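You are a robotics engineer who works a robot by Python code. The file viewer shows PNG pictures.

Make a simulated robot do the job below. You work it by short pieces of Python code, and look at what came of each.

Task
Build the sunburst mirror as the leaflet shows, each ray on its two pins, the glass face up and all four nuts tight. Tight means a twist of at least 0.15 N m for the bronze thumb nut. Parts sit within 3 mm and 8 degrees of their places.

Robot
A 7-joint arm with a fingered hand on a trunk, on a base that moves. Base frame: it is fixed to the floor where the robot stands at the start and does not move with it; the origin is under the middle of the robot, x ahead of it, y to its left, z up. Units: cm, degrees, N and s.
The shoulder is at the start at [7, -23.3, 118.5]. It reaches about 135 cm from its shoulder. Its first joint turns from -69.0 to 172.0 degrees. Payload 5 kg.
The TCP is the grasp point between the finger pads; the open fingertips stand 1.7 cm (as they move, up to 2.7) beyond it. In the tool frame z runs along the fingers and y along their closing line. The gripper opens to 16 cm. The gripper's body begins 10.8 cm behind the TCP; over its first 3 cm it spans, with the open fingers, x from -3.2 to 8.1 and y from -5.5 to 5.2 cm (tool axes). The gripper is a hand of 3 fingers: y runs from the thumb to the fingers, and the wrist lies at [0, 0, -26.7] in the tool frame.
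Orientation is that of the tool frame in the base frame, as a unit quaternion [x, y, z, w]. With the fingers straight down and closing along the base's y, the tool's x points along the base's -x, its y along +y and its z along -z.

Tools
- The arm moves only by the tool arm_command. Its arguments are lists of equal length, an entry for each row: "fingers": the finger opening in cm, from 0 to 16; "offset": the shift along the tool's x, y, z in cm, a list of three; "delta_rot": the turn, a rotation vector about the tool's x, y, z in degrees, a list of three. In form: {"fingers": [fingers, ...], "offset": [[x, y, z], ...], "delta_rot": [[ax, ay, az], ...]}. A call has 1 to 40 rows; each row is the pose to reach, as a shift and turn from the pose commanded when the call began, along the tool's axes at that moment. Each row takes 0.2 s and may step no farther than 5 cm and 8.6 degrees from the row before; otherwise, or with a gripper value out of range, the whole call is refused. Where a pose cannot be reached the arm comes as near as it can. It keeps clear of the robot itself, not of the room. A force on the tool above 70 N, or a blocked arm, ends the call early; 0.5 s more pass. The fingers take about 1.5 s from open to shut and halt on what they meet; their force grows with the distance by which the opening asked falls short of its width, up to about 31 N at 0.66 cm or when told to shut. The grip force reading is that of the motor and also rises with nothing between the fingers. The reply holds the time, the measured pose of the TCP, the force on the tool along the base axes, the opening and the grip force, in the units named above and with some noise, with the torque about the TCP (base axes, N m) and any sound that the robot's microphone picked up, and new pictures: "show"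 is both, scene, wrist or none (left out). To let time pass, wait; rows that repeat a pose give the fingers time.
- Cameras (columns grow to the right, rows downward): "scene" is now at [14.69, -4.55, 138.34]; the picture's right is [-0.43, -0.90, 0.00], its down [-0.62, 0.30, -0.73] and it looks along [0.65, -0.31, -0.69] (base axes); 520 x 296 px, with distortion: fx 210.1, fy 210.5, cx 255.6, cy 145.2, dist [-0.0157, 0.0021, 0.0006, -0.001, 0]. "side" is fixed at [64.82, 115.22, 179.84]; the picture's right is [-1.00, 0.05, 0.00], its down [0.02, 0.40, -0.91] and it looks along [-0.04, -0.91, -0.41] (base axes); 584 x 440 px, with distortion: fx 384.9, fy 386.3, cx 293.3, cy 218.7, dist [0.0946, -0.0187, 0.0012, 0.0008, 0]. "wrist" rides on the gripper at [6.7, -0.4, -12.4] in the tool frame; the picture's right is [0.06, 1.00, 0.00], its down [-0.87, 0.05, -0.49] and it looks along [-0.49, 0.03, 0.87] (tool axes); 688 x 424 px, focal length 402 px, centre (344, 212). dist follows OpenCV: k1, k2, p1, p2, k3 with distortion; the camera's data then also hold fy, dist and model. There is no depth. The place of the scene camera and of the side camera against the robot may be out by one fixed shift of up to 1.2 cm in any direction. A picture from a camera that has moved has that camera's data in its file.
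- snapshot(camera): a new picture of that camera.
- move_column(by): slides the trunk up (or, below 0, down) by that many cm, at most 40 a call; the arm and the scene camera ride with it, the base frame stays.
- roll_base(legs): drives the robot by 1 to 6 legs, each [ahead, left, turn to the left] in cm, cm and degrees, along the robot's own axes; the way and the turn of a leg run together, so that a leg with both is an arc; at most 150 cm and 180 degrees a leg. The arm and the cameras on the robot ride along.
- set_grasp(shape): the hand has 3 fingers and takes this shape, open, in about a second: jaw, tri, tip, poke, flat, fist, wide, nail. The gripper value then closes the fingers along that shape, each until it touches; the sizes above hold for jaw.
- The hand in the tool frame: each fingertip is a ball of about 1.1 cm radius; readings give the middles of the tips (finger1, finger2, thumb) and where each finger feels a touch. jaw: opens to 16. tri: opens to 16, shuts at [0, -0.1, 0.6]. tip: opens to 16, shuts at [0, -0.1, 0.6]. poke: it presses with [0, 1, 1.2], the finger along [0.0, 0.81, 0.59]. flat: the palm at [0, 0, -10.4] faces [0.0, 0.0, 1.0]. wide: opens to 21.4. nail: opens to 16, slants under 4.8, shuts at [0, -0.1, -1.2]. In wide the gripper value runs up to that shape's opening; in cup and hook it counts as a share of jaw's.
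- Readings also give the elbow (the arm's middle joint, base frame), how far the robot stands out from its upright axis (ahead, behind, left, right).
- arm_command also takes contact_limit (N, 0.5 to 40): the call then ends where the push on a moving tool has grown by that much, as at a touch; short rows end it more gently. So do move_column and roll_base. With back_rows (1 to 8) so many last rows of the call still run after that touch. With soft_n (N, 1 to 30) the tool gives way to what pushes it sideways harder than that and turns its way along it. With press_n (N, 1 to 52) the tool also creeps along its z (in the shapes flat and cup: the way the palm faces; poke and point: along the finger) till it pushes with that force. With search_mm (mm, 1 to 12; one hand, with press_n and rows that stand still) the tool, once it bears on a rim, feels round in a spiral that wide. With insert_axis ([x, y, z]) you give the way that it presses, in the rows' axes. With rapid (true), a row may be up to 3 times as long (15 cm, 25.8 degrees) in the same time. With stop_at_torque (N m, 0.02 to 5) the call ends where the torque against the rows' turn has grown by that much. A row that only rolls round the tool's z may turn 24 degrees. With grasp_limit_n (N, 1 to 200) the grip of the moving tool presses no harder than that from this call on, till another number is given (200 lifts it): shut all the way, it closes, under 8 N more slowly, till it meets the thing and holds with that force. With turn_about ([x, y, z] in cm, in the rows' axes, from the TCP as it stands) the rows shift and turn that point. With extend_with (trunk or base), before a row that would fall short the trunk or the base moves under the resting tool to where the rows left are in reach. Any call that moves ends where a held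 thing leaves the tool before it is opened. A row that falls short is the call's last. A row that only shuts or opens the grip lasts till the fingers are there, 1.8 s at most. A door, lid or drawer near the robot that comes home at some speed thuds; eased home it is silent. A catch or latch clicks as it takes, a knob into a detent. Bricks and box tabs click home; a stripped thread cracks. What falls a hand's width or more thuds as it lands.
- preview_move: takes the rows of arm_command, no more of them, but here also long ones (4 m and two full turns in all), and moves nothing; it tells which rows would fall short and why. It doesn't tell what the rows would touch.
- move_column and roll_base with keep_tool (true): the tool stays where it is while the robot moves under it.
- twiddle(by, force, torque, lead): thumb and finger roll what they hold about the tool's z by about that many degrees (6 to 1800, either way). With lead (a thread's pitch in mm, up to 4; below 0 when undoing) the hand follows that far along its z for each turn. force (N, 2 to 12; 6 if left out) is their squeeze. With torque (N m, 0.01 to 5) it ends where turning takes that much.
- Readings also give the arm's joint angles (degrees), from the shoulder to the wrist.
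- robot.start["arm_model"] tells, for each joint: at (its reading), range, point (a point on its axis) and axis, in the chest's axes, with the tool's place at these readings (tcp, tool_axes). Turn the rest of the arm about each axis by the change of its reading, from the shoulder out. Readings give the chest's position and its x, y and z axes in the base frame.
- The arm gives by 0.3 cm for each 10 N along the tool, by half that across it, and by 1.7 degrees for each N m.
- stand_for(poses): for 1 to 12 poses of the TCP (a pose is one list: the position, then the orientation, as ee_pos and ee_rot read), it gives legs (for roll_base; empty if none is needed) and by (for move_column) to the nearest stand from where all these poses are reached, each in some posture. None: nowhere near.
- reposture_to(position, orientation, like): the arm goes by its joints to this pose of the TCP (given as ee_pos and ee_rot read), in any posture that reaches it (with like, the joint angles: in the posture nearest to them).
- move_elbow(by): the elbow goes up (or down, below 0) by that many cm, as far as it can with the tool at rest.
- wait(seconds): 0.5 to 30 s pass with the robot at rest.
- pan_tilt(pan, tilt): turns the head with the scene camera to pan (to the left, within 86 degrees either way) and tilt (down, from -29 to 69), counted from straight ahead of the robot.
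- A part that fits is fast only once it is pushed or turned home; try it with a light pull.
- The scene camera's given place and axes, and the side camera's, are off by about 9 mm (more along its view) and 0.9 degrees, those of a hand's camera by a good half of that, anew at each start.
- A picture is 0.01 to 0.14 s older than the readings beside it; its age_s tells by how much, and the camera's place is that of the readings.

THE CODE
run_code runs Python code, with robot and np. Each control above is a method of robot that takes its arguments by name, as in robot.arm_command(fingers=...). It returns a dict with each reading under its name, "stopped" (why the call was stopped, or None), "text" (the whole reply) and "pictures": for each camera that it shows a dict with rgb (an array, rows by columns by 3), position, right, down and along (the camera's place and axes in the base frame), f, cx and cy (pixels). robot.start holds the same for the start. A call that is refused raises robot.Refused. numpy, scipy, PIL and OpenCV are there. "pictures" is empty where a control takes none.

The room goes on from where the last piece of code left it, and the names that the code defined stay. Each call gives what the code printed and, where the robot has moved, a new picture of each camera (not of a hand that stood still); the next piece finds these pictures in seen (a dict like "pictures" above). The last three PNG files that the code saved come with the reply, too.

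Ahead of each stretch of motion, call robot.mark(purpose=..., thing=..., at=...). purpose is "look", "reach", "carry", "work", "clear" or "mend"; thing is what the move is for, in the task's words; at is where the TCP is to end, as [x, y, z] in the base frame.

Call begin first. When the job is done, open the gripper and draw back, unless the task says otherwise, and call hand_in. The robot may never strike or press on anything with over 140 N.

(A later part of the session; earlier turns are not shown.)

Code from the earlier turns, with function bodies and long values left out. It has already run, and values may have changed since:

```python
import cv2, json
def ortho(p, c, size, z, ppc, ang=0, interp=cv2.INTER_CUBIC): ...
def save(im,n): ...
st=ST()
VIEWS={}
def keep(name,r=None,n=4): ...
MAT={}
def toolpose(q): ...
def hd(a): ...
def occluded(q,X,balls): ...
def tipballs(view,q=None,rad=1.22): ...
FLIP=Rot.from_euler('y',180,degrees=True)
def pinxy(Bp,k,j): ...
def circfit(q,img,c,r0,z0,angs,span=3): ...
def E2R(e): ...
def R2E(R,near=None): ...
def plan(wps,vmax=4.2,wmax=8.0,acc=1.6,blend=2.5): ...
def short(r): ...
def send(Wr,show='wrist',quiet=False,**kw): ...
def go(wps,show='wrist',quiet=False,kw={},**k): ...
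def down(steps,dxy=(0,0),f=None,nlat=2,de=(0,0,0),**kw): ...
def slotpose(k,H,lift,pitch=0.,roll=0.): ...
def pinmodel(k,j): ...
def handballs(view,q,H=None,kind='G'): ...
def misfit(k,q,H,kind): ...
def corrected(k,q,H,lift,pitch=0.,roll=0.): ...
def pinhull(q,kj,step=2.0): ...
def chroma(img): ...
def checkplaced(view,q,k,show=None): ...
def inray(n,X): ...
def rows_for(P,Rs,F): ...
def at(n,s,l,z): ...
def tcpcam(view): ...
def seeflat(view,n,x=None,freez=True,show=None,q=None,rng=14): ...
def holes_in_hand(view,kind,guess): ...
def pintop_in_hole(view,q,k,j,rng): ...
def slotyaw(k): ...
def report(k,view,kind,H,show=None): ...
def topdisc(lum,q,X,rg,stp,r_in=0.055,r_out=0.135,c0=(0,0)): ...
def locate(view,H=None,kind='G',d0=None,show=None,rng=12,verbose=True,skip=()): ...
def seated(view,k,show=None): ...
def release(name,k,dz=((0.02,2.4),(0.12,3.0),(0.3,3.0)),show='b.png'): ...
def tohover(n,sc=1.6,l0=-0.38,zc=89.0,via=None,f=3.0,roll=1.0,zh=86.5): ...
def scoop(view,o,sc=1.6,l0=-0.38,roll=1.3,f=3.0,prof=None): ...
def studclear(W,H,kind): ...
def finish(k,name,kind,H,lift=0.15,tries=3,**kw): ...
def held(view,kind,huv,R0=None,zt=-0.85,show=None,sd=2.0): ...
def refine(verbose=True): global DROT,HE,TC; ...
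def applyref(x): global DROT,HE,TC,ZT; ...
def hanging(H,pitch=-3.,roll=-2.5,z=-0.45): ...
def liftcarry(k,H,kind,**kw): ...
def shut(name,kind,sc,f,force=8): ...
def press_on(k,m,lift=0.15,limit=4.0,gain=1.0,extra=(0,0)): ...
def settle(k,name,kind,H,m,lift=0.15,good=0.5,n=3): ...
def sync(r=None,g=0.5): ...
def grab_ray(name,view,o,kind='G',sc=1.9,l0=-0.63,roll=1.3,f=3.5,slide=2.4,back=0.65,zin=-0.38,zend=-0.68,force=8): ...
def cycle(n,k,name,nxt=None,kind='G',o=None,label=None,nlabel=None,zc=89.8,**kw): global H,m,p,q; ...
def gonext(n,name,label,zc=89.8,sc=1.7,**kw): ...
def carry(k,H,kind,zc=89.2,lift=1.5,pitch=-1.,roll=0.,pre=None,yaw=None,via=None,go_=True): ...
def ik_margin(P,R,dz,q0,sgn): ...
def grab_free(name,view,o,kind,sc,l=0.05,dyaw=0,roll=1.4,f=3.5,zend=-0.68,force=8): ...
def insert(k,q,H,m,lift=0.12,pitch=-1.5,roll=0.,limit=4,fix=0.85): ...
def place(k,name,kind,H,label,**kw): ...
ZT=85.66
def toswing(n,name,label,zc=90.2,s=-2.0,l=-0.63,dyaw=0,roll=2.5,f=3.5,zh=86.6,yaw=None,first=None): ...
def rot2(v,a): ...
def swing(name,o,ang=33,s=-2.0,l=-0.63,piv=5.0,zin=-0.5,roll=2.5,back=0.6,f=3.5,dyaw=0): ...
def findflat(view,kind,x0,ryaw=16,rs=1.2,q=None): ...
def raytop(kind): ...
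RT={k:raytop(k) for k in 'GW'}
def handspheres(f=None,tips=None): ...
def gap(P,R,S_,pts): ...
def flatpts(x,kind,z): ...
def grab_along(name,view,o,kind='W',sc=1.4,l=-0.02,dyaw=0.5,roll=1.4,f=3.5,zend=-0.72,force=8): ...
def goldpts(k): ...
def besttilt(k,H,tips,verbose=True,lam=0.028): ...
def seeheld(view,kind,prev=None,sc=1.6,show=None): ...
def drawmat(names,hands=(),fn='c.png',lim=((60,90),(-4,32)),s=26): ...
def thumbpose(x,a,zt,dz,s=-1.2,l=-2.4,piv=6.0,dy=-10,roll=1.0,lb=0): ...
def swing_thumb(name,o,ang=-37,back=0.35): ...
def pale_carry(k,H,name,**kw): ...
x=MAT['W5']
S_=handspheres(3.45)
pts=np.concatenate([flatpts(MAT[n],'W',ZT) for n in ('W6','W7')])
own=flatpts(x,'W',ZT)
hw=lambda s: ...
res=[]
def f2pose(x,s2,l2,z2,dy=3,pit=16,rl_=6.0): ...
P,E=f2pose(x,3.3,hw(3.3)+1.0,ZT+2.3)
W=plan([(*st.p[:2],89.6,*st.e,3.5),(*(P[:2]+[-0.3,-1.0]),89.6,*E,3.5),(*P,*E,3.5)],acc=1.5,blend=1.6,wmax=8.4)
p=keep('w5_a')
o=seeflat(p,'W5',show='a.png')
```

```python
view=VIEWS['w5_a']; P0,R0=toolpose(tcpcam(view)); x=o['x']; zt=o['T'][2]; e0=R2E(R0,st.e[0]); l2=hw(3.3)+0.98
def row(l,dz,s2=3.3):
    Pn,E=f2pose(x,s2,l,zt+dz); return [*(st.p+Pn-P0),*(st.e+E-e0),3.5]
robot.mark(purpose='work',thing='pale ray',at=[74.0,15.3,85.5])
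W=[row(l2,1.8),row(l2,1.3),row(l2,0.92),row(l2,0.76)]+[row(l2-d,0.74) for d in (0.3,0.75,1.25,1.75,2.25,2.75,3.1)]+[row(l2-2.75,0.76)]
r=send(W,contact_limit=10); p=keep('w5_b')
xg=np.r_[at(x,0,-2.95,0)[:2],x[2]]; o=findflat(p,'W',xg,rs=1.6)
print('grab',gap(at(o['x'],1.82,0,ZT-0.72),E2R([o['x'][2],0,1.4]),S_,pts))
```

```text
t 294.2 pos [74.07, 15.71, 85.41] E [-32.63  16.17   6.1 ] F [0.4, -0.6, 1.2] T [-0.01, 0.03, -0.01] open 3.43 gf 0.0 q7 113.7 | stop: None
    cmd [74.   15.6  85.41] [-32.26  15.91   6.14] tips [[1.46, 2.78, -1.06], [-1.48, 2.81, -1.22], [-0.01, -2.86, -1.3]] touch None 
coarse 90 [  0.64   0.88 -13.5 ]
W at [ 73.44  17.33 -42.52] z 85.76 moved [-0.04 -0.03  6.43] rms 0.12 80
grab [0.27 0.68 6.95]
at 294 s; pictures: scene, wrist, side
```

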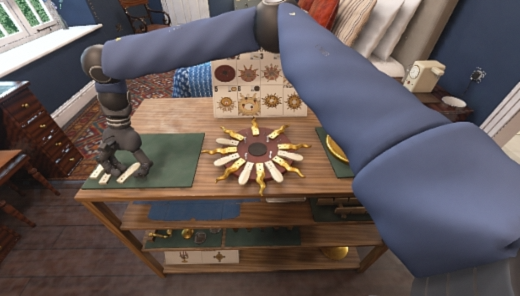

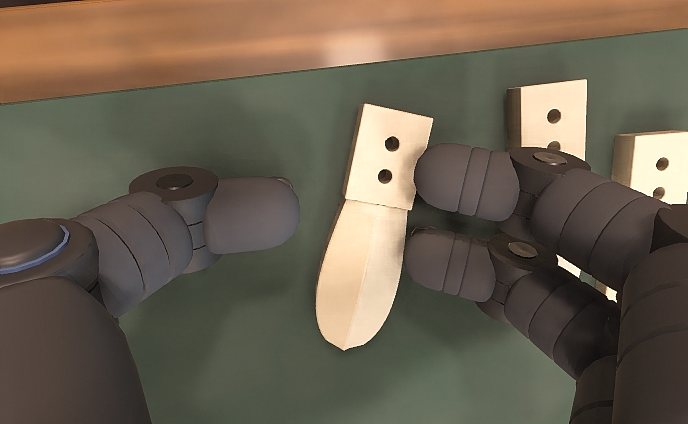

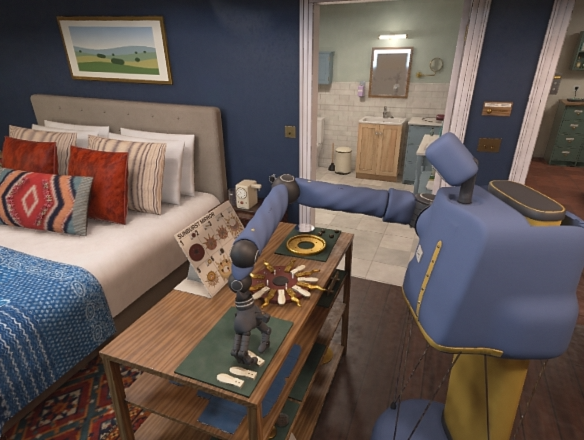

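```python
view=VIEWS['w5_b']; P0,R0=toolpose(tcpcam(view)); x=o['x']; zt=o['T'][2]; e0=R2E(R0,st.e[0]); l2=2.72
robot.mark(purpose='reach',thing='pale ray',at=[*map(float,at(x,1.82,0,85.0))])
W=[]
for l_,dy,pit,rl_,dz in ((2.6,5,15,5.8,0.76),(2.72,0.8,11.5,4.6,0.75),(2.72,0.5,6.5,3,0.68),(2.72,0.5,2,1.8,0.57),(2.72,0.5,0,1.4,0.5)):
    Pn,E=f2pose(x,3.34,l_,zt+dz,dy,pit,rl_); W.append([*(st.p+Pn-P0),*(st.e+E-e0),3.5])
r=send(W,show=None); t=r.get('touch') or []
H=None
if r['stopped'] or any(a is not None and abs(a[1])<2.35 for a in t): print('ON THE RAY')
else: H=shut('w5','W',1.82,3.5)
k=13
if H is not None:
    res=pale_carry(k,H,'w5')
    if res: H,q,m,ee=res
```

```text
t 295.6 pos [74.85, 15.77, 85.16] E [-41.83   0.17   1.41] F [-0.3, -0.6, 0.3] T [0.04, -0.06, 0.0] open 3.43 gf 0.1 q7 128.3 | stop: None
    cmd [74.72 15.93 85.04] [-41.64  -0.25   1.44] tips [[1.46, 2.78, -1.06], [-1.48, 2.81, -1.22], [-0.01, -2.86, -1.3]] touch None 
t 297.8 pos [74.72, 15.92, 85.0] E [-41.69  -0.3    1.46] F [0.5, 1.1, 2.8] T [0.01, -0.03, -0.01] open 1.84 gf 7.7 q7 128.4 | stop: None
    cmd [74.72 15.93 85.  ] [-41.64  -0.25   1.44] tips [[1.5, 1.75, -1.13], [-1.51, 2.02, -1.2], [0.07, -2.3, -1.25]] touch [[1.49, 1.0, -0.79], [-1.89, 1.33, -0.32], [-0.45, -1.52, -0.32]] 
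held T [ 2.02 -0.27 -0.76] yaw,pitch,roll [ 0.5 -0.1 -2.3] rms 0.19 89
grasp ok
carry z 90.4 stud gap 1.11 rows 21 every row is in reach
t 302.5 pos [66.12, -39.13, 87.71] E [-88.87   1.38  -0.07] F [-0.1, 0.5, -0.2] T [-0.02, 0.05, 0.02] open 1.71 gf 5.7 q7 144.2 | stop: None
    cmd [ 66.27 -39.17  87.84] [-89.09   1.5    0.19] tips [[1.5, 1.71, -1.1], [-1.5, 1.86, -1.15], [0.07, -2.3, -1.25]] touch [[1.76, 1.03, -0.17], [-2.09, 1.27, -0.22], [-0.68, -1.52, -0.19]] 
held T [ 2.04 -0.21 -0.37] yaw,pitch,roll [-0.2 -6.4 -4. ] rms 0.24 83
locate d [ 0.01 -0.08 -0.11  0.01 -0.02 -0.01] t15.0:-0.0,0.0 t15.1:0.1,-0.0 T14.0:-0.1,-0.0 T12.0:-0.1,0.1 T12.1:0.1,-0.1 T11.0:0.1,0.0 T11.1:-0.1,-0.1
MISFIT rad/tang/lift [[-0.03, -0.18, 1.3], [-0.04, -0.19, 1.39]] ypr [-0.5 -5.  -3.9]
at 302 s; pictures: scene, wrist, side, a.png
```

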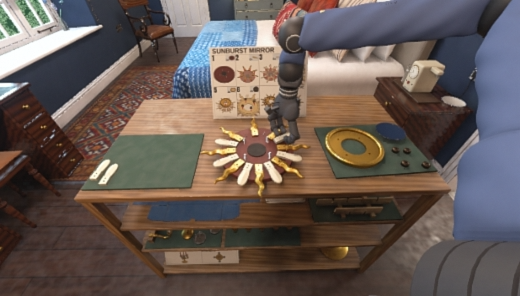

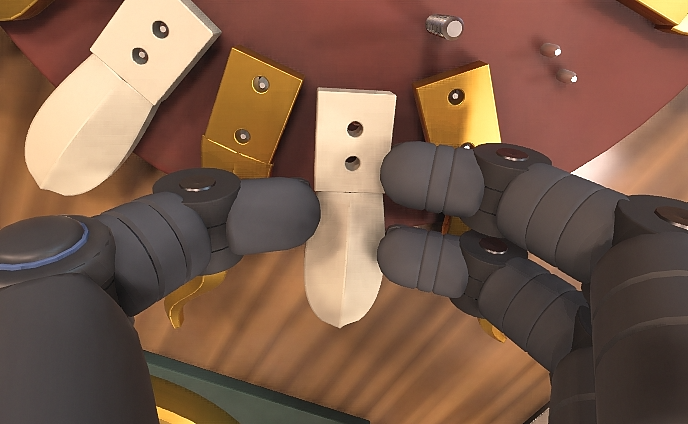

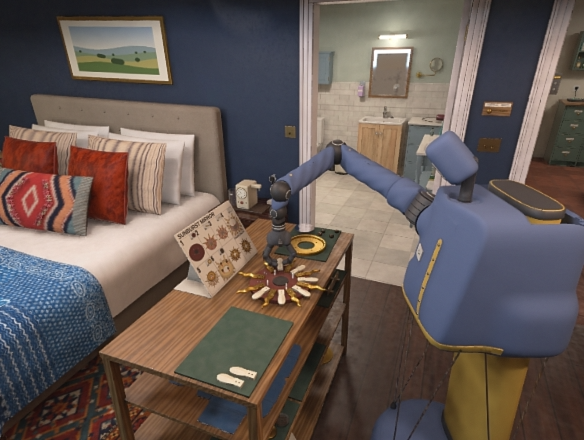

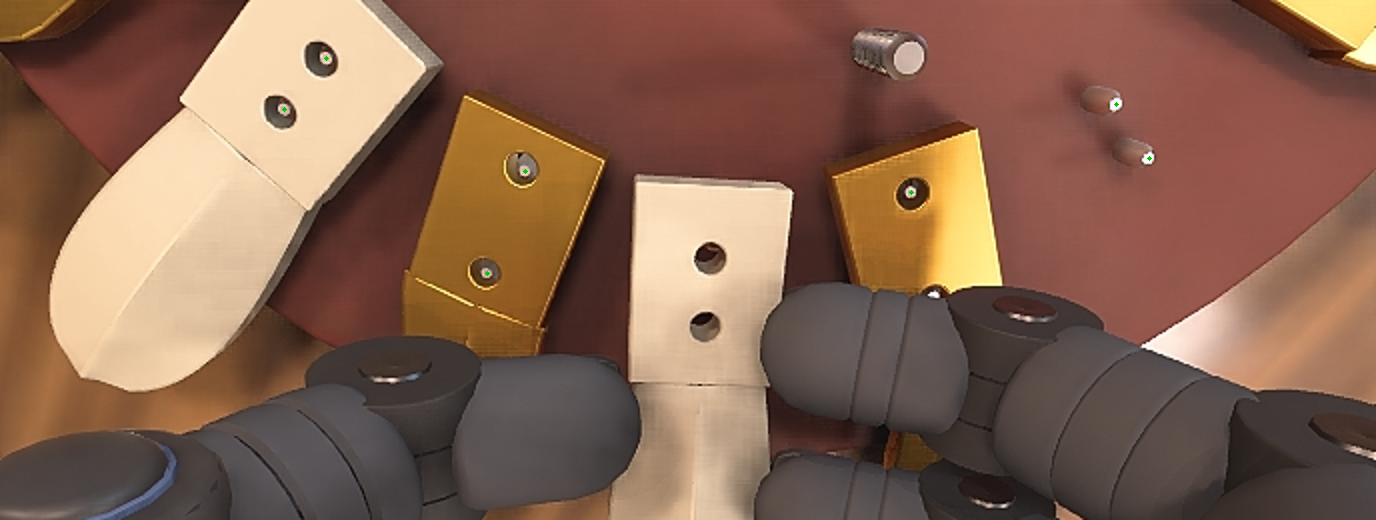

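```python
r=insert(k,q,H,m,lift=0.36,pitch=-4,roll=-3.5,limit=4.5)
p=keep('w5_down'); H,q,m,ee=report(k,p,'W',H,'a.png')
```

```text
t 304.3 pos [66.48, -39.32, 86.71] E [-88.86   2.51   0.27] F [-2.0, 2.9, 1.4] T [0.0, 0.0, 0.03] open 1.75 gf 8.1 q7 143.3 | stop: None
    cmd [ 66.47 -39.21  86.84] [-88.57   2.34   0.56] tips [[1.51, 1.6, -1.17], [-1.5, 1.86, -1.15], [0.07, -2.3, -1.25]] touch [[1.36, 0.94, -0.51], [-2.13, 1.23, -0.15], [-0.62, -1.5, -0.17]] 
held T [ 2.04 -0.33 -0.52] yaw,pitch,roll [ 0.6 -3.  -4.1] rms 0.22 90
  tracked T [ 2.04 -0.33 -0.51] [ 0.5 -3.  -4.4] rms 0.21 90
locate d [ 0.04 -0.06 -0.07 -0.03  0.03 -0.03] t15.0:0.0,0.0 t15.1:0.0,0.0 T14.0:-0.1,0.0 T12.0:-0.1,0.0 T12.1:0.1,-0.1 T11.0:-0.0,0.0 T11.1:0.0,-0.0
MISFIT rad/tang/lift [[0.05, 0.01, 0.5], [0.05, 0.01, 0.5]] ypr [ 0.3 -0.4 -4. ]
at 304 s; pictures: scene, wrist, side, a.png
```

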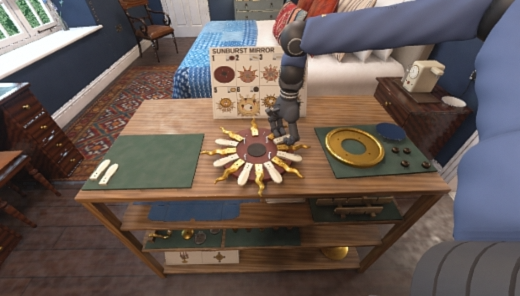

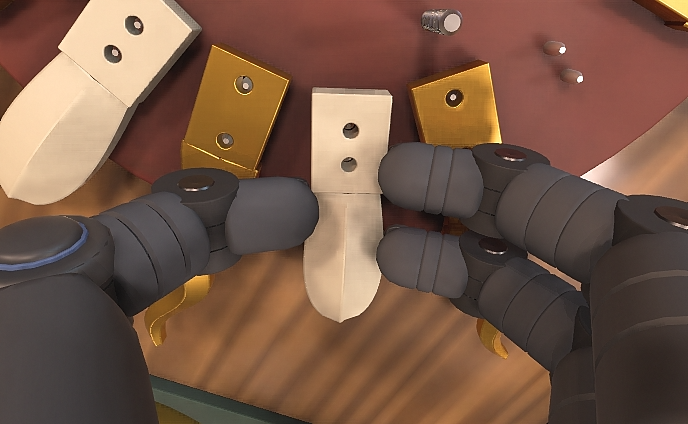

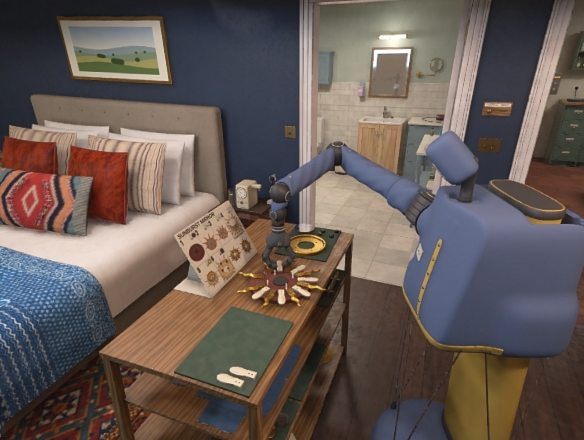

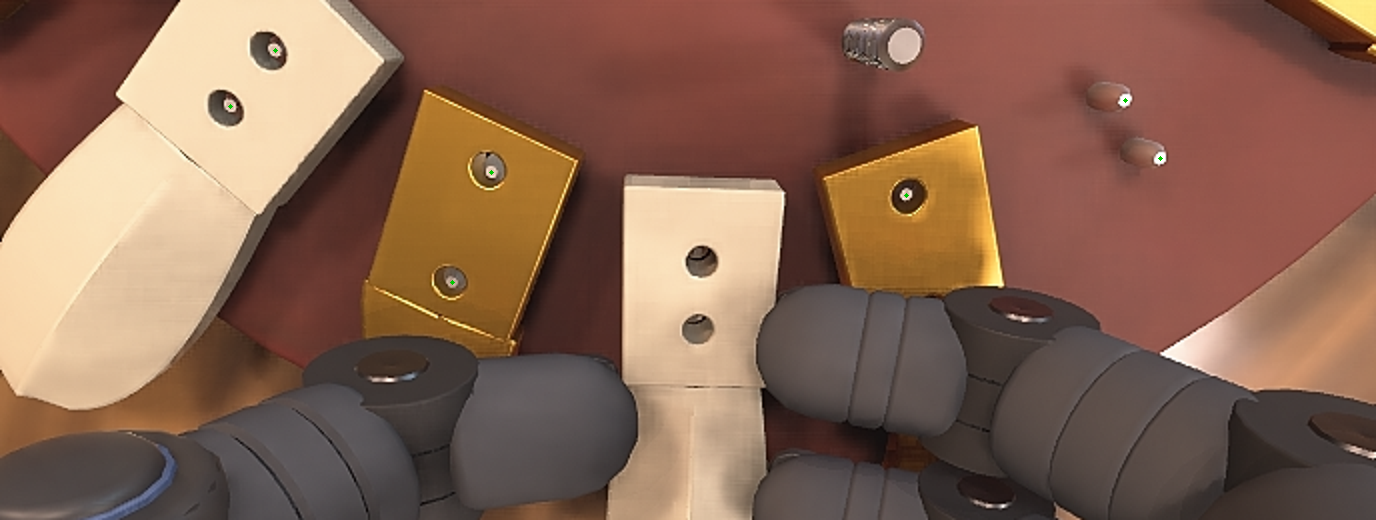

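```python
r=down([0.05,0.1],dxy=(-0.07,0.1),nlat=1,de=(0,-1.5,0),f=0,contact_limit=5,show=None)
robot.mark(purpose='clear',thing='pale ray',at=[*map(float,st.p[:2]),87.1])
o=release('w5_rel',13,dz=((0.06,2.3),(0.25,2.8),(0.55,3.0)))
x=MAT['W6']; S_=handspheres(3.5); pts=np.concatenate([flatpts(MAT[n],'W',ZT) for n in ('W7',)])
for s_ in (-2,-2.3):
  for a in (0,8,16):
    v=np.array([5.8,0])+rot2([s_-5.8,-0.63],a); P=at(x,v[0],v[1],ZT-0.5); print(s_,a,gap(P,E2R([x[2]+a,0,2.5]),S_,pts))
for a in (24,27,30,33,36):
    v=np.array([6,0])+rot2([-6,0],a); xg=np.r_[at(x,v[0],v[1],0)[:2],x[2]+a]
    print('swing',a,'grab gap',gap(at(xg,1.8,0,ZT-0.72),E2R([xg[2],0,1.4]),S_,pts),'tip gap',np.linalg.norm(flatpts(xg,'W',ZT)[:,None,:2]-pts[None,:,:2],axis=2).min().round(2))
```

```text
t 304.9 pos [66.3, -39.33, 86.58] E [-88.86   1.05   0.42] F [0.5, -0.9, 1.7] T [0.03, -0.05, -0.02] open 1.72 gf 7.9 q7 144.2 | stop: None
    cmd [ 66.4  -39.11  86.69] [-88.57   0.84   0.56] tips [[1.42, 1.6, -1.18], [-1.5, 1.86, -1.15], [0.07, -2.3, -1.25]] touch [[1.42, 1.64, -0.32], [-2.05, 1.19, -0.2], [-0.6, -1.47, -0.2]] 
t 306.4 pos [66.39, -39.22, 87.04] E [-88.86   1.05   0.42] F [0.1, -0.5, 0.0] T [0.0, -0.02, 0.01] open 2.96 gf 0.0 q7 144.2 | stop: None
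    cmd [ 66.4  -39.11  87.24] [-88.57   0.84   0.56] tips [[1.48, 2.57, -1.16], [-1.51, 2.54, -1.19], [-0.05, -2.71, -1.34]] touch None 
locate d [ 0.04 -0.11  0.01  0.08  0.07  0.11] t15.0:0.1,-0.0 t15.1:-0.0,0.1 T14.0:-0.0,-0.1 T12.0:-0.1,0.1 T12.1:-0.0,-0.1 T11.0:-0.0,-0.0 T11.1:0.1,0.1
slot 13 radial -0.01 tang 0.03 lift 0.12 ypr [ 0.1 -0.5  0.5] rms 0.24 98
-2 0 [3.08 0.42 6.2 ]
-2 8 [3.6  0.94 7.03]
-2 16 [4.21 1.52 7.83]
-2.3 0 [3.37 0.64 6.31]
-2.3 8 [3.89 1.17 7.14]
-2.3 16 [4.49 1.76 7.95]
swing 24 grab gap [ 1.24 -0.04  6.02] tip gap 0.95
swing 27 grab gap [1.51 0.06 6.09] tip gap 0.97
swing 30 grab gap [1.77 0.15 6.15] tip gap 0.96
swing 33 grab gap [2.05 0.26 6.19] tip gap 0.95
swing 36 grab gap [2.34 0.38 6.22] tip gap 0.95
at 306 s; pictures: scene, wrist, side, b.png
```

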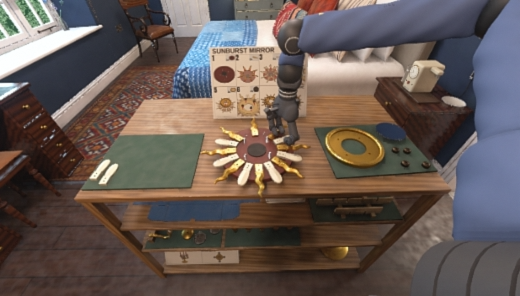

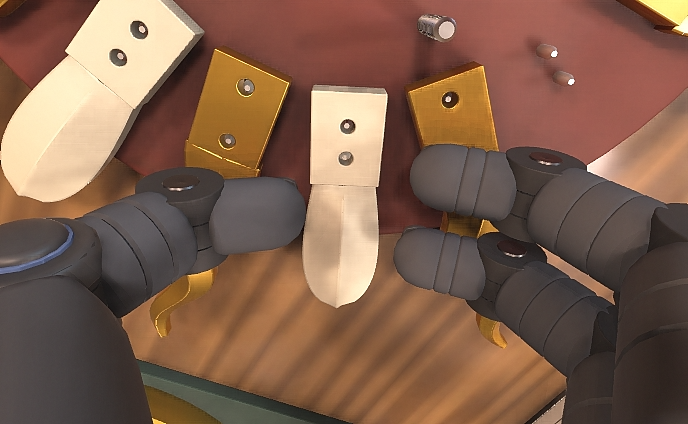

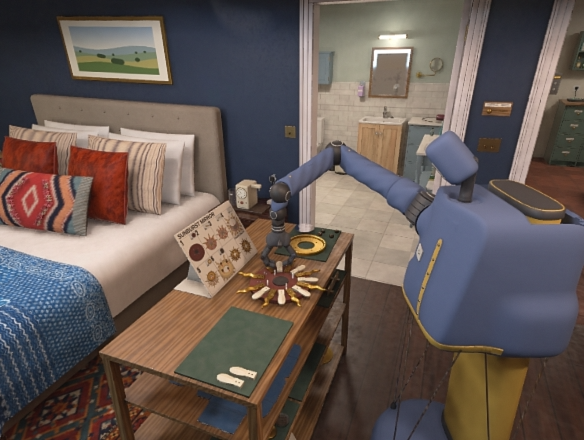

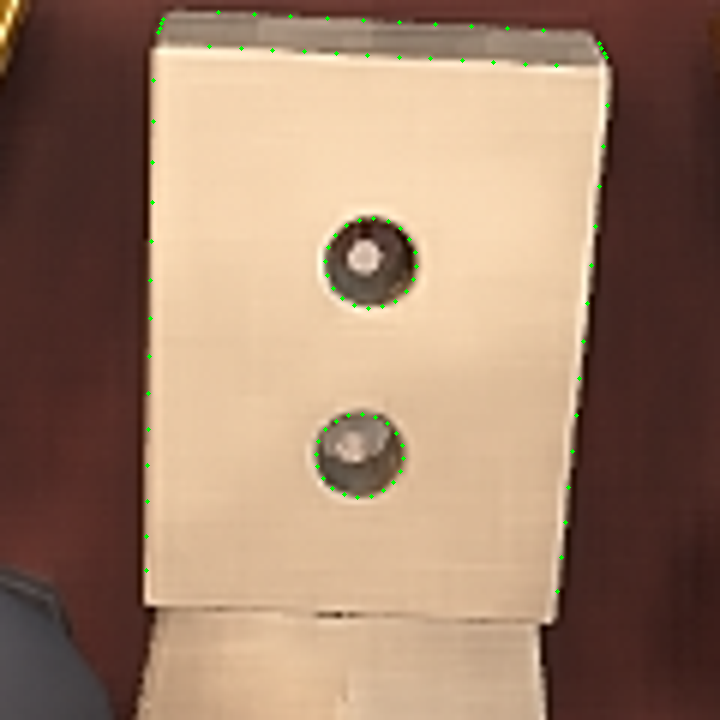

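```python
o=toswing('W6','w6','pale ray',s=-2.0,zc=90.1)
if np.abs(o['x']-MAT['W6'])[:2].max()<0.35 and o['rms']<0.35:
    robot.mark(purpose='work',thing='pale ray',at=[73.6,18.0,85.2])
    xg=swing('w6',o,ang=39,s=-2.0,piv=5.9,back=0.5); o=findflat(VIEWS['w6_b'],'W',xg)
    print('grab',gap(at(o['x'],1.8,0,ZT-0.72),E2R([o['x'][2],0,1.4]),S_,pts))
```

```text
t 311.2 pos [73.55, 22.8, 86.68] E [-22.04  -0.12   2.36] F [-0.2, -0.4, 0.7] T [0.0, 0.0, 0.0] open 3.36 gf 0.0 q7 112.8 | stop: None
    cmd [73.5 22.9 86.6] [-22.22   0.     2.5 ] tips [[1.47, 2.78, -1.11], [-1.54, 2.83, -1.17], [0.0, -2.94, -1.2]] touch None 
W6 at [ 75.49  22.61 -24.34] z 85.79 moved [-0.09 -0.12 -2.12] rms 0.23 98
t 314.6 pos [73.24, 18.19, 85.02] E [14.49  0.35  2.7 ] F [-0.2, -0.4, 0.4] T [0.03, -0.01, -0.02] open 3.36 gf 0.1 q7 77.6 | stop: None
    cmd [73.21 18.16 85.21] [14.48  0.12  2.64] tips [[1.47, 2.78, -1.11], [-1.54, 2.83, -1.17], [0.0, -2.94, -1.2]] touch None 
coarse 90 [ 0.08  0.32 -6.  ]
W at [75.22 18.97 14.14] z 85.73 moved [-0.02 -0.04  5.48] rms 0.24 98
grab [2.47 0.43 6.3 ]
at 315 s; pictures: scene, wrist, side
```

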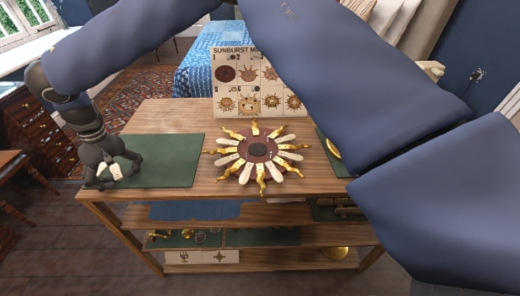

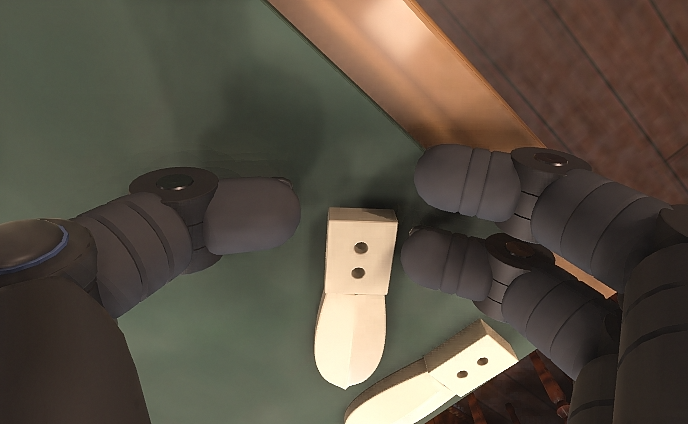

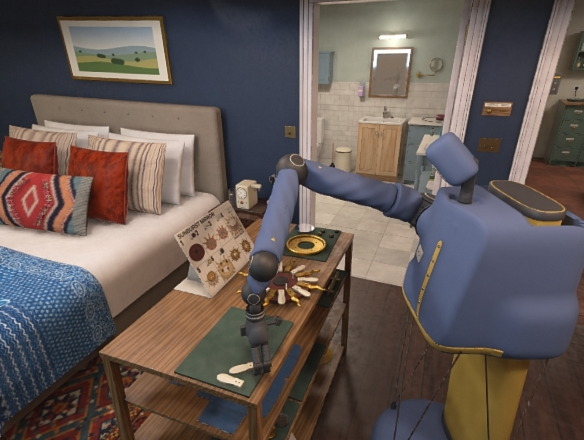

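```python
o7=seeflat(VIEWS['w6_b'],'W7',rng=10); MAT['W7']=o7['x'] if o7['rms']<0.35 else MAT['W7']
pts=flatpts(MAT['W7'],'W',ZT); print('grab',gap(at(o['x'],1.8,0,ZT-0.72),E2R([o['x'][2],0,1.4]),S_,pts))
robot.mark(purpose='reach',thing='pale ray',at=[*map(float,at(o['x'],1.8,0,85.0))])
H=grab_along('w6',VIEWS['w6_b'],o,sc=1.8); k=1
if H is not None:
    res=pale_carry(k,H,'w6')
    if res: H,q,m,ee=res
```

```text
W7 at [ 79.29  25.57 -27.04] z 85.72 moved [-0.02 -0.12  1.86] rms 0.21 104
grab [2.39 0.36 6.32]
t 316.1 pos [76.88, 19.38, 85.03] E [14.48 -0.14  1.14] F [0.8, -0.7, 0.4] T [0.07, 0.02, -0.01] open 3.36 gf 0.0 q7 74.2 | stop: None
    cmd [76.94 19.36 85.2 ] [14.63 -0.23  1.34] tips [[1.47, 2.78, -1.11], [-1.54, 2.83, -1.17], [0.0, -2.94, -1.2]] touch None 
t 318.5 pos [76.8, 19.37, 84.88] E [14.59 -0.26  1.12] F [-0.4, 1.5, 4.0] T [0.02, -0.06, 0.01] open 2.0 gf 8.0 q7 74.2 | stop: None
    cmd [76.94 19.36 84.88] [14.63 -0.23  1.34] tips [[1.53, 1.9, -1.14], [-1.44, 1.98, -1.25], [-0.06, -2.24, -1.42]] touch [[1.5, 1.09, -0.99], [-1.64, 1.19, -0.41], [-0.06, -1.38, -0.86]] 
held T [ 1.64 -0.15 -0.84] yaw,pitch,roll [-1.5 -0.3 -0.7] rms 0.25 88
grasp ok
carry z 89.4 stud gap 1.7 rows 18 every row is in reach
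t 323.2 pos [76.77, -27.49, 87.73] E [3.21 1.6  0.16] F [0.4, 1.1, -0.4] T [0.02, -0.04, 0.02] open 1.69 gf 8.1 q7 57.6 | stop: None
    cmd [ 76.59 -27.46  87.85] [2.89 1.49 0.24] tips [[1.51, 1.87, -1.07], [-1.49, 1.8, -1.1], [0.03, -2.18, -1.3]] touch [[1.82, 1.03, -0.17], [-2.11, 1.25, -0.2], [-0.61, -1.44, -0.34]] 
held T [ 1.64 -0.11 -0.38] yaw,pitch,roll [-1.7 -5.3 -5.3] rms 0.21 88
locate d [ 0.02  0.03 -0.05 -0.02  0.11 -0.01] t15.0:-0.1,-0.1 t15.1:0.0,-0.0 T0.0:-0.1,-0.0 T0.1:0.5,0.2 T2.0:-0.1,-0.1 T3.0:-0.0,0.1 T3.1:0.0,0.0
MISFIT rad/tang/lift [[0.15, 0.1, 1.34], [0.15, 0.1, 1.41]] ypr [ 0.1 -3.6 -5.1]
at 323 s; pictures: scene, wrist, side, a.png
```

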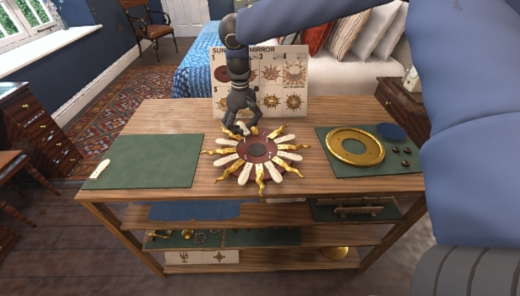

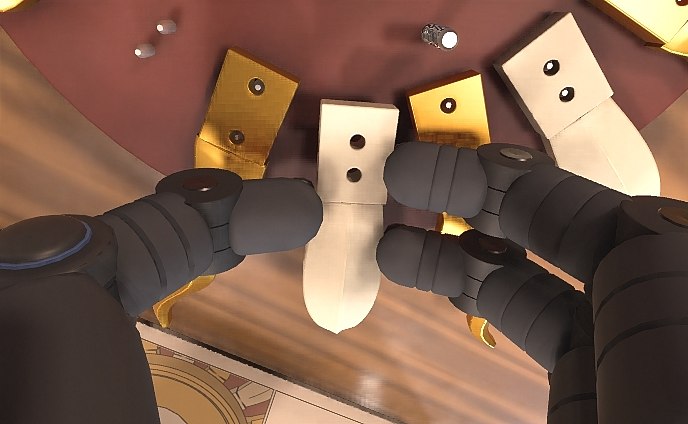

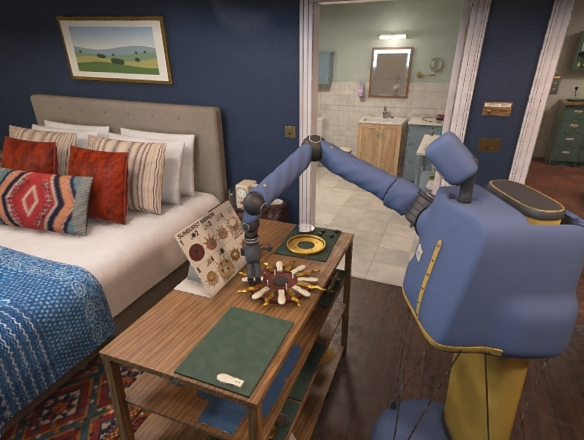

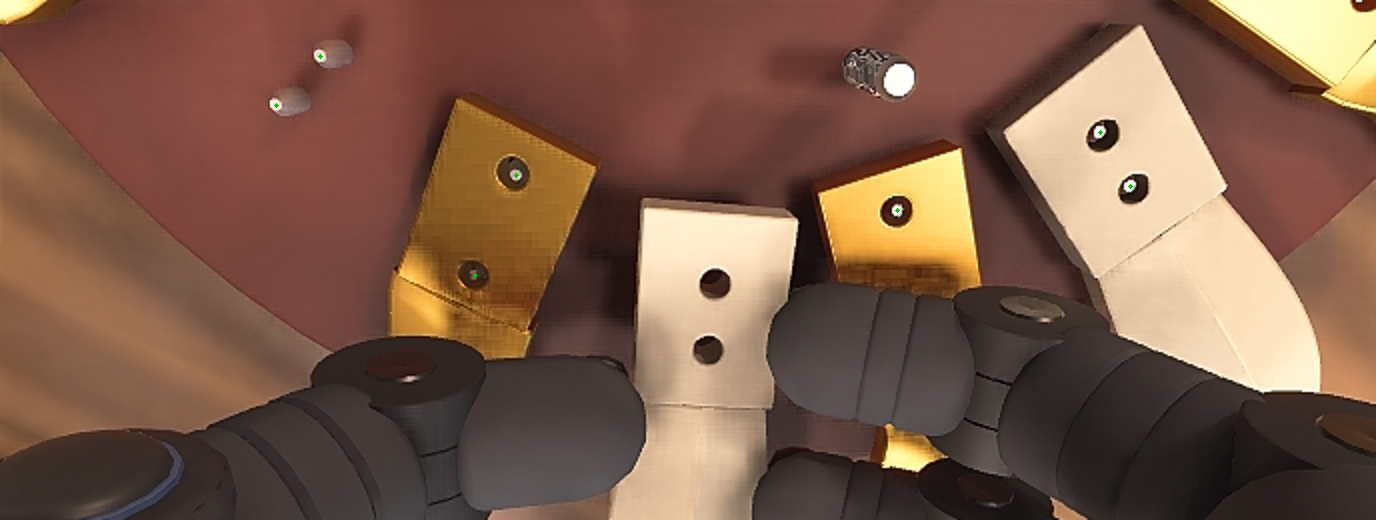

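```python
r=insert(k,q,H,m,lift=0.36,pitch=-3.8,roll=-4.8,limit=4.5)
p=keep('w6_down'); H,q,m,ee=report(k,p,'W',H,'a.png')
```

```text
t 325.2 pos [76.55, -27.35, 86.8] E [2.76 1.47 0.72] F [1.5, -1.6, 1.0] T [-0.02, 0.03, 0.04] open 1.73 gf 7.5 q7 58.2 | stop: None
    cmd [ 76.44 -27.57  86.84] [2.85 1.36 0.53] tips [[1.49, 1.76, -1.28], [-1.49, 1.8, -1.1], [0.03, -2.18, -1.3]] touch [[1.82, 1.0, -0.27], [-2.13, 1.21, -0.12], [-0.46, -1.45, -0.41]] 
held T [ 1.61 -0.21 -0.47] yaw,pitch,roll [-0.5 -3.2 -2. ] rms 0.19 87
  tracked T [ 1.61 -0.21 -0.47] [-0.5 -3.2 -2. ] rms 0.17 87
locate d [-0.02  0.01 -0.05  0.01 -0.06  0.01] t15.0:-0.0,0.0 t15.1:-0.0,0.0 T0.0:-0.0,-0.1 T0.1:0.1,0.0 T2.0:-0.1,0.0 T3.0:0.0,0.1 T3.1:-0.0,-0.0
MISFIT rad/tang/lift [[-0.03, 0.04, 0.52], [-0.03, 0.05, 0.55]] ypr [ 0.8 -1.7 -1.3]
at 325 s; pictures: scene, wrist, side, a.png
```

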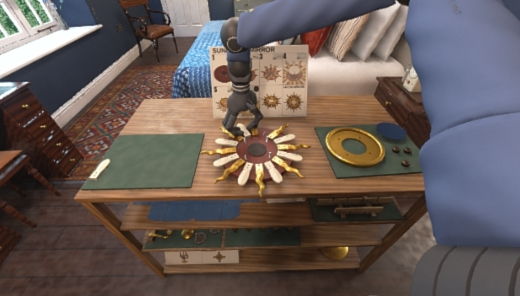

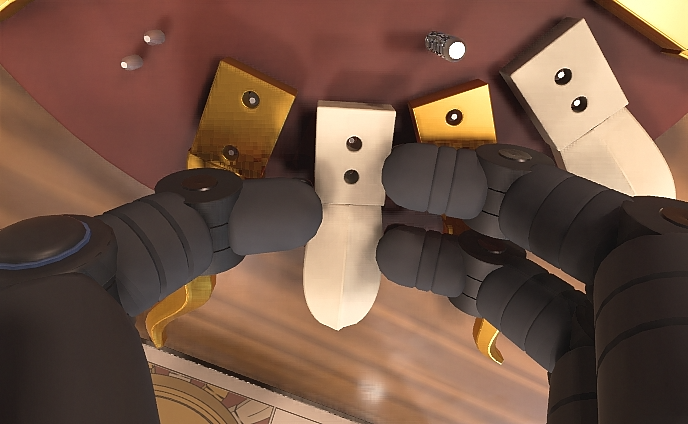

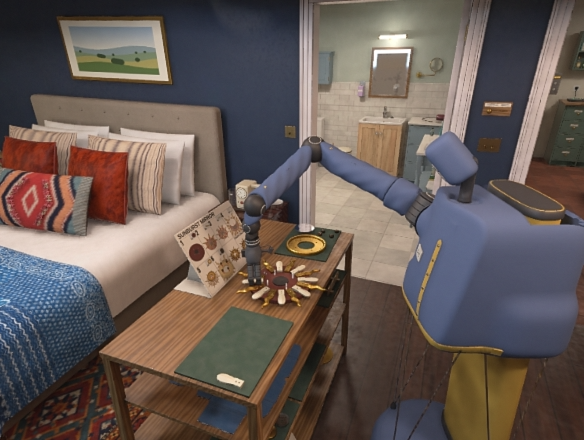

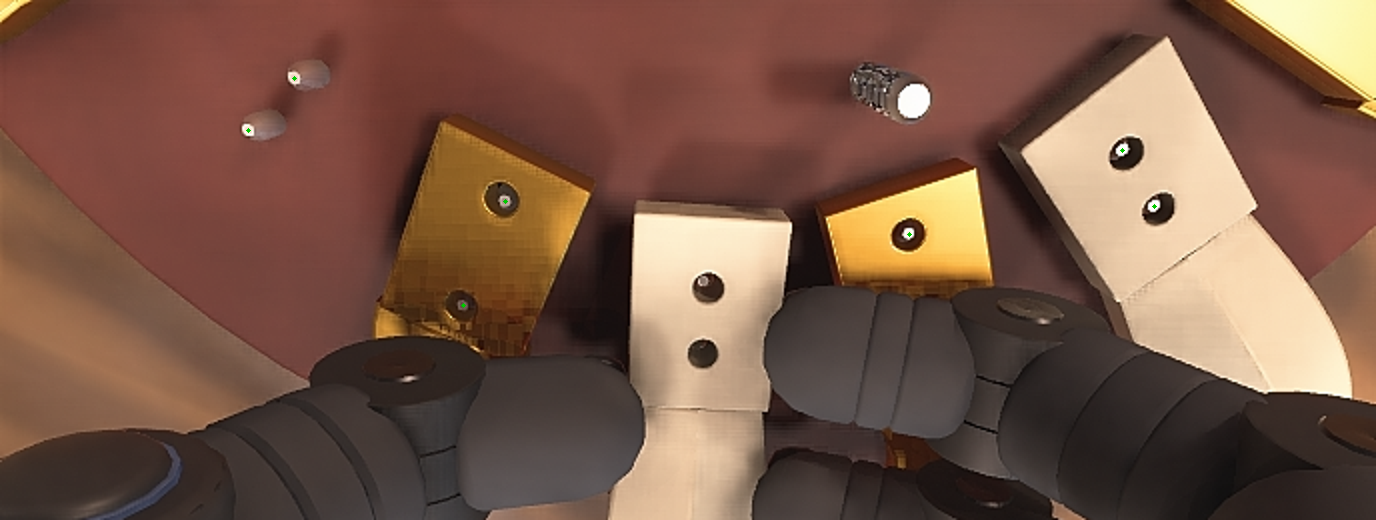

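```python
r=down([0.07,0.1],dxy=(0.05,-0.06),nlat=1,de=(0,-1.0,0),f=0,contact_limit=5,show=None)
robot.mark(purpose='clear',thing='pale ray',at=[*map(float,st.p[:2]),87.2])
o=release('w6_rel',1,dz=((0.06,2.3),(0.25,2.8),(0.55,3.0)))
x=MAT['W7']; ims=[]
for n in ('w6_a','w6_b','w5_a'):
    qq=tcpcam(VIEWS[n]); im=ortho(qq,at(x,2,0,0)[:2],(12,14),84.75,30,ang=x[2]).copy()
    for l in range(-5,6): cv2.line(im,(180-l*30,0),(180-l*30,8),(255,0,0))
    for s in range(-4,9): cv2.line(im,(0,210-(s-2)*30),(8,210-(s-2)*30),(255,0,0))
    ims.append(im)
save(np.hstack(ims),'a.png')
```

```text
t 325.9 pos [76.62, -27.38, 86.65] E [2.87 0.56 0.59] F [0.8, -2.2, 3.0] T [0.04, 0.1, 0.03] open 1.7 gf 7.8 q7 58.5 | stop: None
    cmd [ 76.49 -27.63  86.67] [2.85 0.36 0.53] tips [[1.61, 1.7, -1.22], [-1.49, 1.8, -1.1], [0.03, -2.18, -1.3]] touch [[1.96, 1.42, -0.26], [-2.14, 1.19, -0.07], [-0.27, -1.42, -0.38]] 
t 327.6 pos [76.58, -27.51, 87.16] E [2.87 0.45 0.47] F [0.0, 0.2, -0.2] T [0.02, -0.04, 0.0] open 3.07 gf 0.0 q7 58.5 | stop: None
    cmd [ 76.49 -27.63  87.22] [2.85 0.36 0.53] tips [[1.48, 2.62, -1.23], [-1.51, 2.59, -1.19], [-0.02, -2.76, -1.32]] touch None 
locate d [ 0.03 -0.01 -0.1   0.06  0.1   0.01] t15.0:0.1,-0.0 t15.1:-0.1,0.0 T0.0:0.1,0.0 h0.1:-0.1,-0.4 T2.0:-0.1,0.0 T3.0:0.1,-0.1 T3.1:-0.1,0.1
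slot 1 radial -0.03 tang 0.02 lift 0.11 ypr [ 1.8 -0.4  1.2] rms 0.2 96
at 328 s; pictures: scene, wrist, side, b.png, a.png
```

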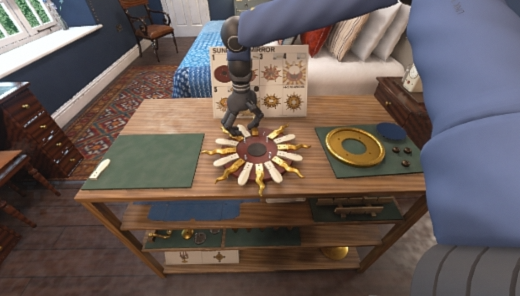

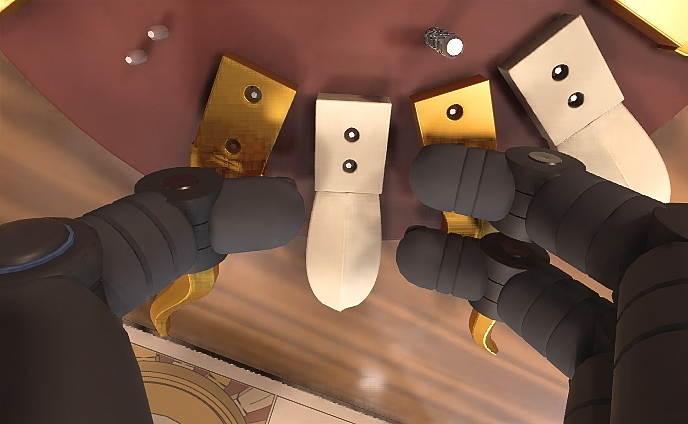

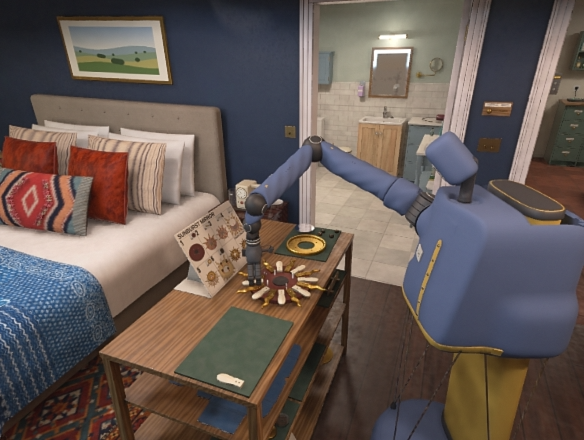

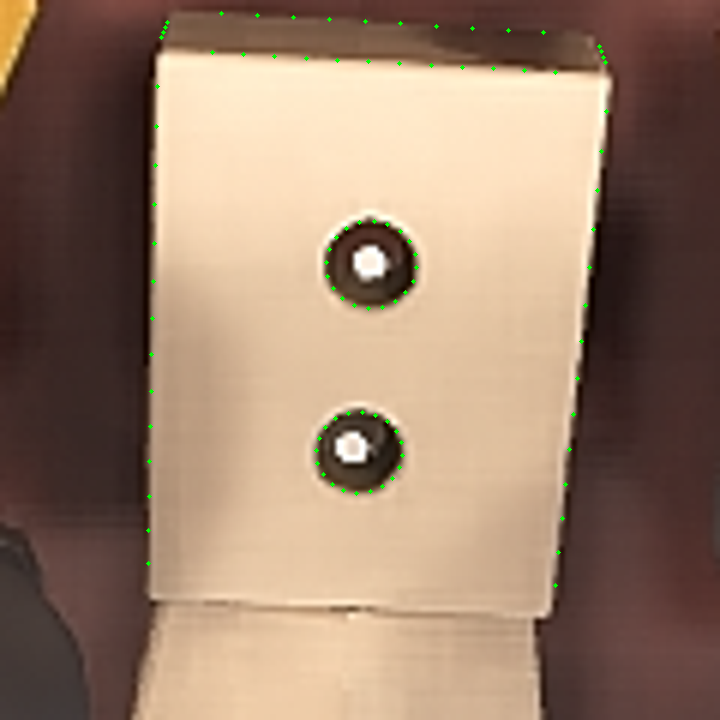

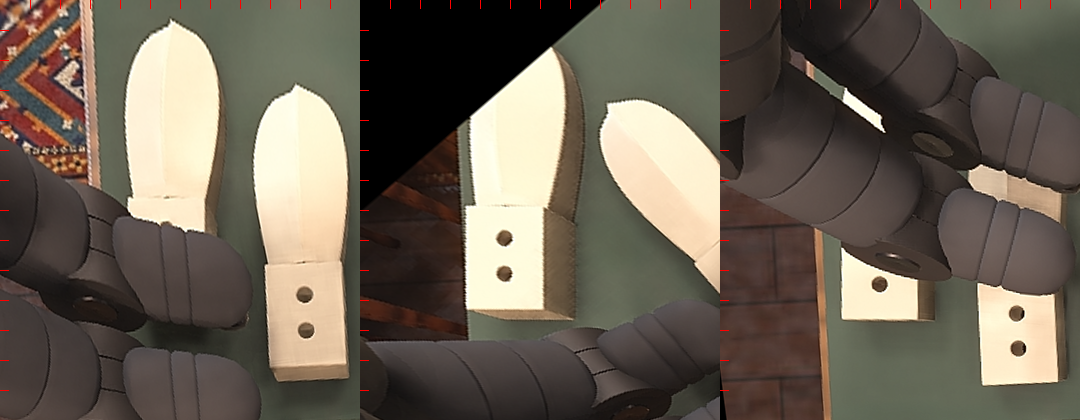

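```python
x=MAT['W7']; robot.mark(purpose='reach',thing='pale ray',at=[*map(float,at(x,1.82,0,85.0))])
sync()
W=plan([(*st.p[:2],89.6,*st.e,3.5),(*(at(x,1.8,-1.0,0)[:2]),89.4,x[2],0,1.4,3.5),(*at(x,1.82,-0.05,86.8),x[2],0,1.4,3.5)],acc=1.5,blend=1.6,wmax=8.4)
print(studclear(W,dict(T=np.array([0,0,-3.]),R=FLIP),'W'))
pv=robot.preview_move(**rows_for([w[:3] for w in W],[E2R(w[3:6]) for w in W],W[:,6]))['text']; print(pv[:30]); H=None
if 'every row' in pv:
    r=send(W); p=keep('w7_a'); o=findflat(p,'W',x,ryaw=6,rs=0.6)
    if o['rms']<0.35 and np.abs(o['x']-x)[:2].max()<0.5: H=grab_free('w7',p,o,'W',1.82,l=-0.05,dyaw=0.5,zend=-0.7)
```

```text
2.16260756558532
every row is in reach
fingerti
t 332.1 pos [80.61, 24.75, 86.79] E [-26.96  -0.04   1.31] F [-0.2, -0.5, -0.3] T [0.0, 0.02, 0.0] open 3.33 gf 0.0 q7 106.6 | stop: None
    cmd [80.89 24.7  86.8 ] [-27.04   0.     1.4 ] tips [[1.55, 2.79, -1.17], [-1.53, 2.8, -1.18], [0.02, -2.93, -1.34]] touch None 
coarse 90 [-0.12 -0.04 -6.  ]
W at [ 79.17  25.56 -27.22] z 85.61 moved [-0.    0.03  5.82] rms 0.16 98
t 333.5 pos [81.0, 24.71, 84.89] E [-26.96  -0.04   1.31] F [0.5, 0.5, 0.1] T [0.01, 0.03, 0.02] open 3.33 gf 0.0 q7 106.3 | stop: None
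    cmd [81.05 24.64 84.92] [-26.8    0.04   1.49] tips [[1.55, 2.79, -1.17], [-1.53, 2.8, -1.18], [0.02, -2.93, -1.34]] touch None 
t 336.1 pos [81.12, 24.56, 84.65] E [-26.96  -0.04   1.31] F [-0.4, 0.8, 0.6] T [0.0, -0.03, 0.03] open 1.98 gf 8.2 q7 106.2 | stop: None
    cmd [81.05 24.64 84.65] [-26.8    0.04   1.49] tips [[1.51, 1.97, -1.16], [-1.51, 1.92, -1.22], [0.04, -2.27, -1.37]] touch [[1.51, 1.07, -1.11], [-1.58, 1.17, -0.82], [-0.37, -1.38, -0.52]] 
held T [ 2.02 -0.18 -1.  ] yaw,pitch,roll [-1.2 -0.7 -1.4] rms 0.17 90
grasp ok
at 336 s; pictures: scene, wrist, side
```

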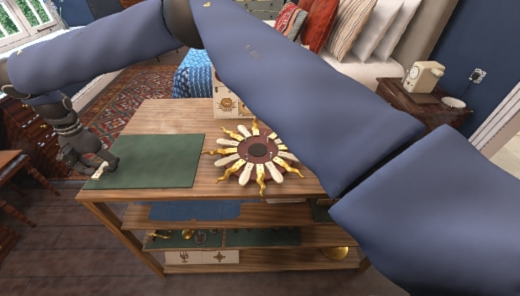

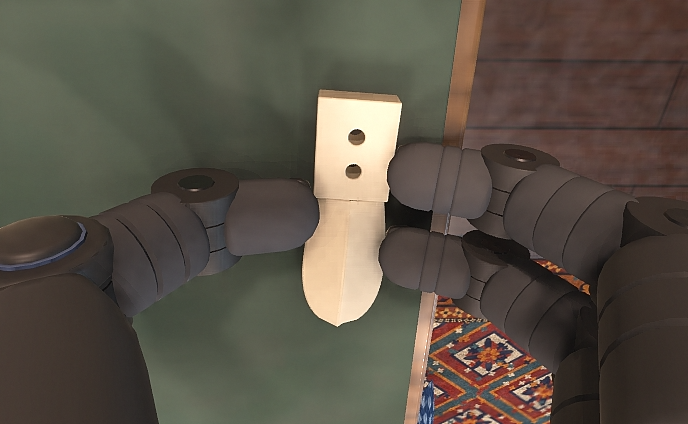

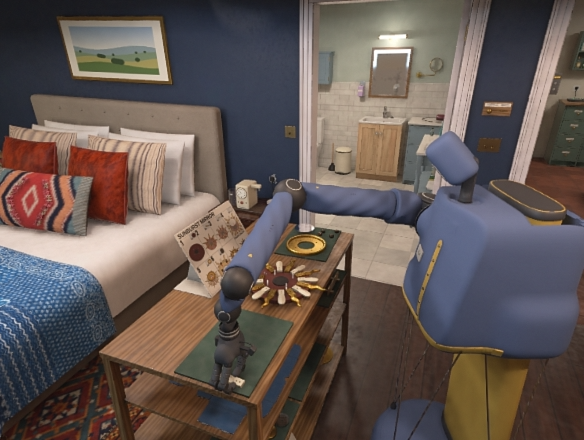

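```python
k=15
res=pale_carry(k,H,'w7')
if res: H,q,m,ee=res
```

```text
carry z 90.4 stud gap 1.22 rows 22 every row is in reach
t 341.4 pos [74.28, -35.44, 87.85] E [-42.34   1.51   0.4 ] F [0.5, -0.1, 0.4] T [0.05, 0.01, 0.01] open 1.77 gf 5.7 q7 96.9 | stop: None
    cmd [ 74.08 -35.52  87.84] [-42.43   1.5    0.23] tips [[1.54, 1.76, -1.29], [-1.48, 2.05, -1.06], [-0.01, -2.2, -1.34]] touch [[2.04, 1.06, -0.2], [-1.94, 1.31, -0.2], [-0.63, -1.39, -0.18]] 
held T [ 1.97 -0.16 -0.37] yaw,pitch,roll [-0.4 -5.8 -3.5] rms 0.17 83
locate d [ 0.05  0.   -0.1  -0.03  0.08 -0.04] T0.0:0.0,0.0 T14.0:-0.1,-0.0 T14.1:0.0,-0.1 T13.0:0.1,0.1 T13.1:-0.1,-0.0 T1.0:-0.1,0.0 T1.1:0.1,0.0
MISFIT rad/tang/lift [[0.06, 0.24, 1.41], [0.06, 0.26, 1.49]] ypr [ 0.8 -4.3 -3. ]
at 341 s; pictures: scene, wrist, side, a.png
```

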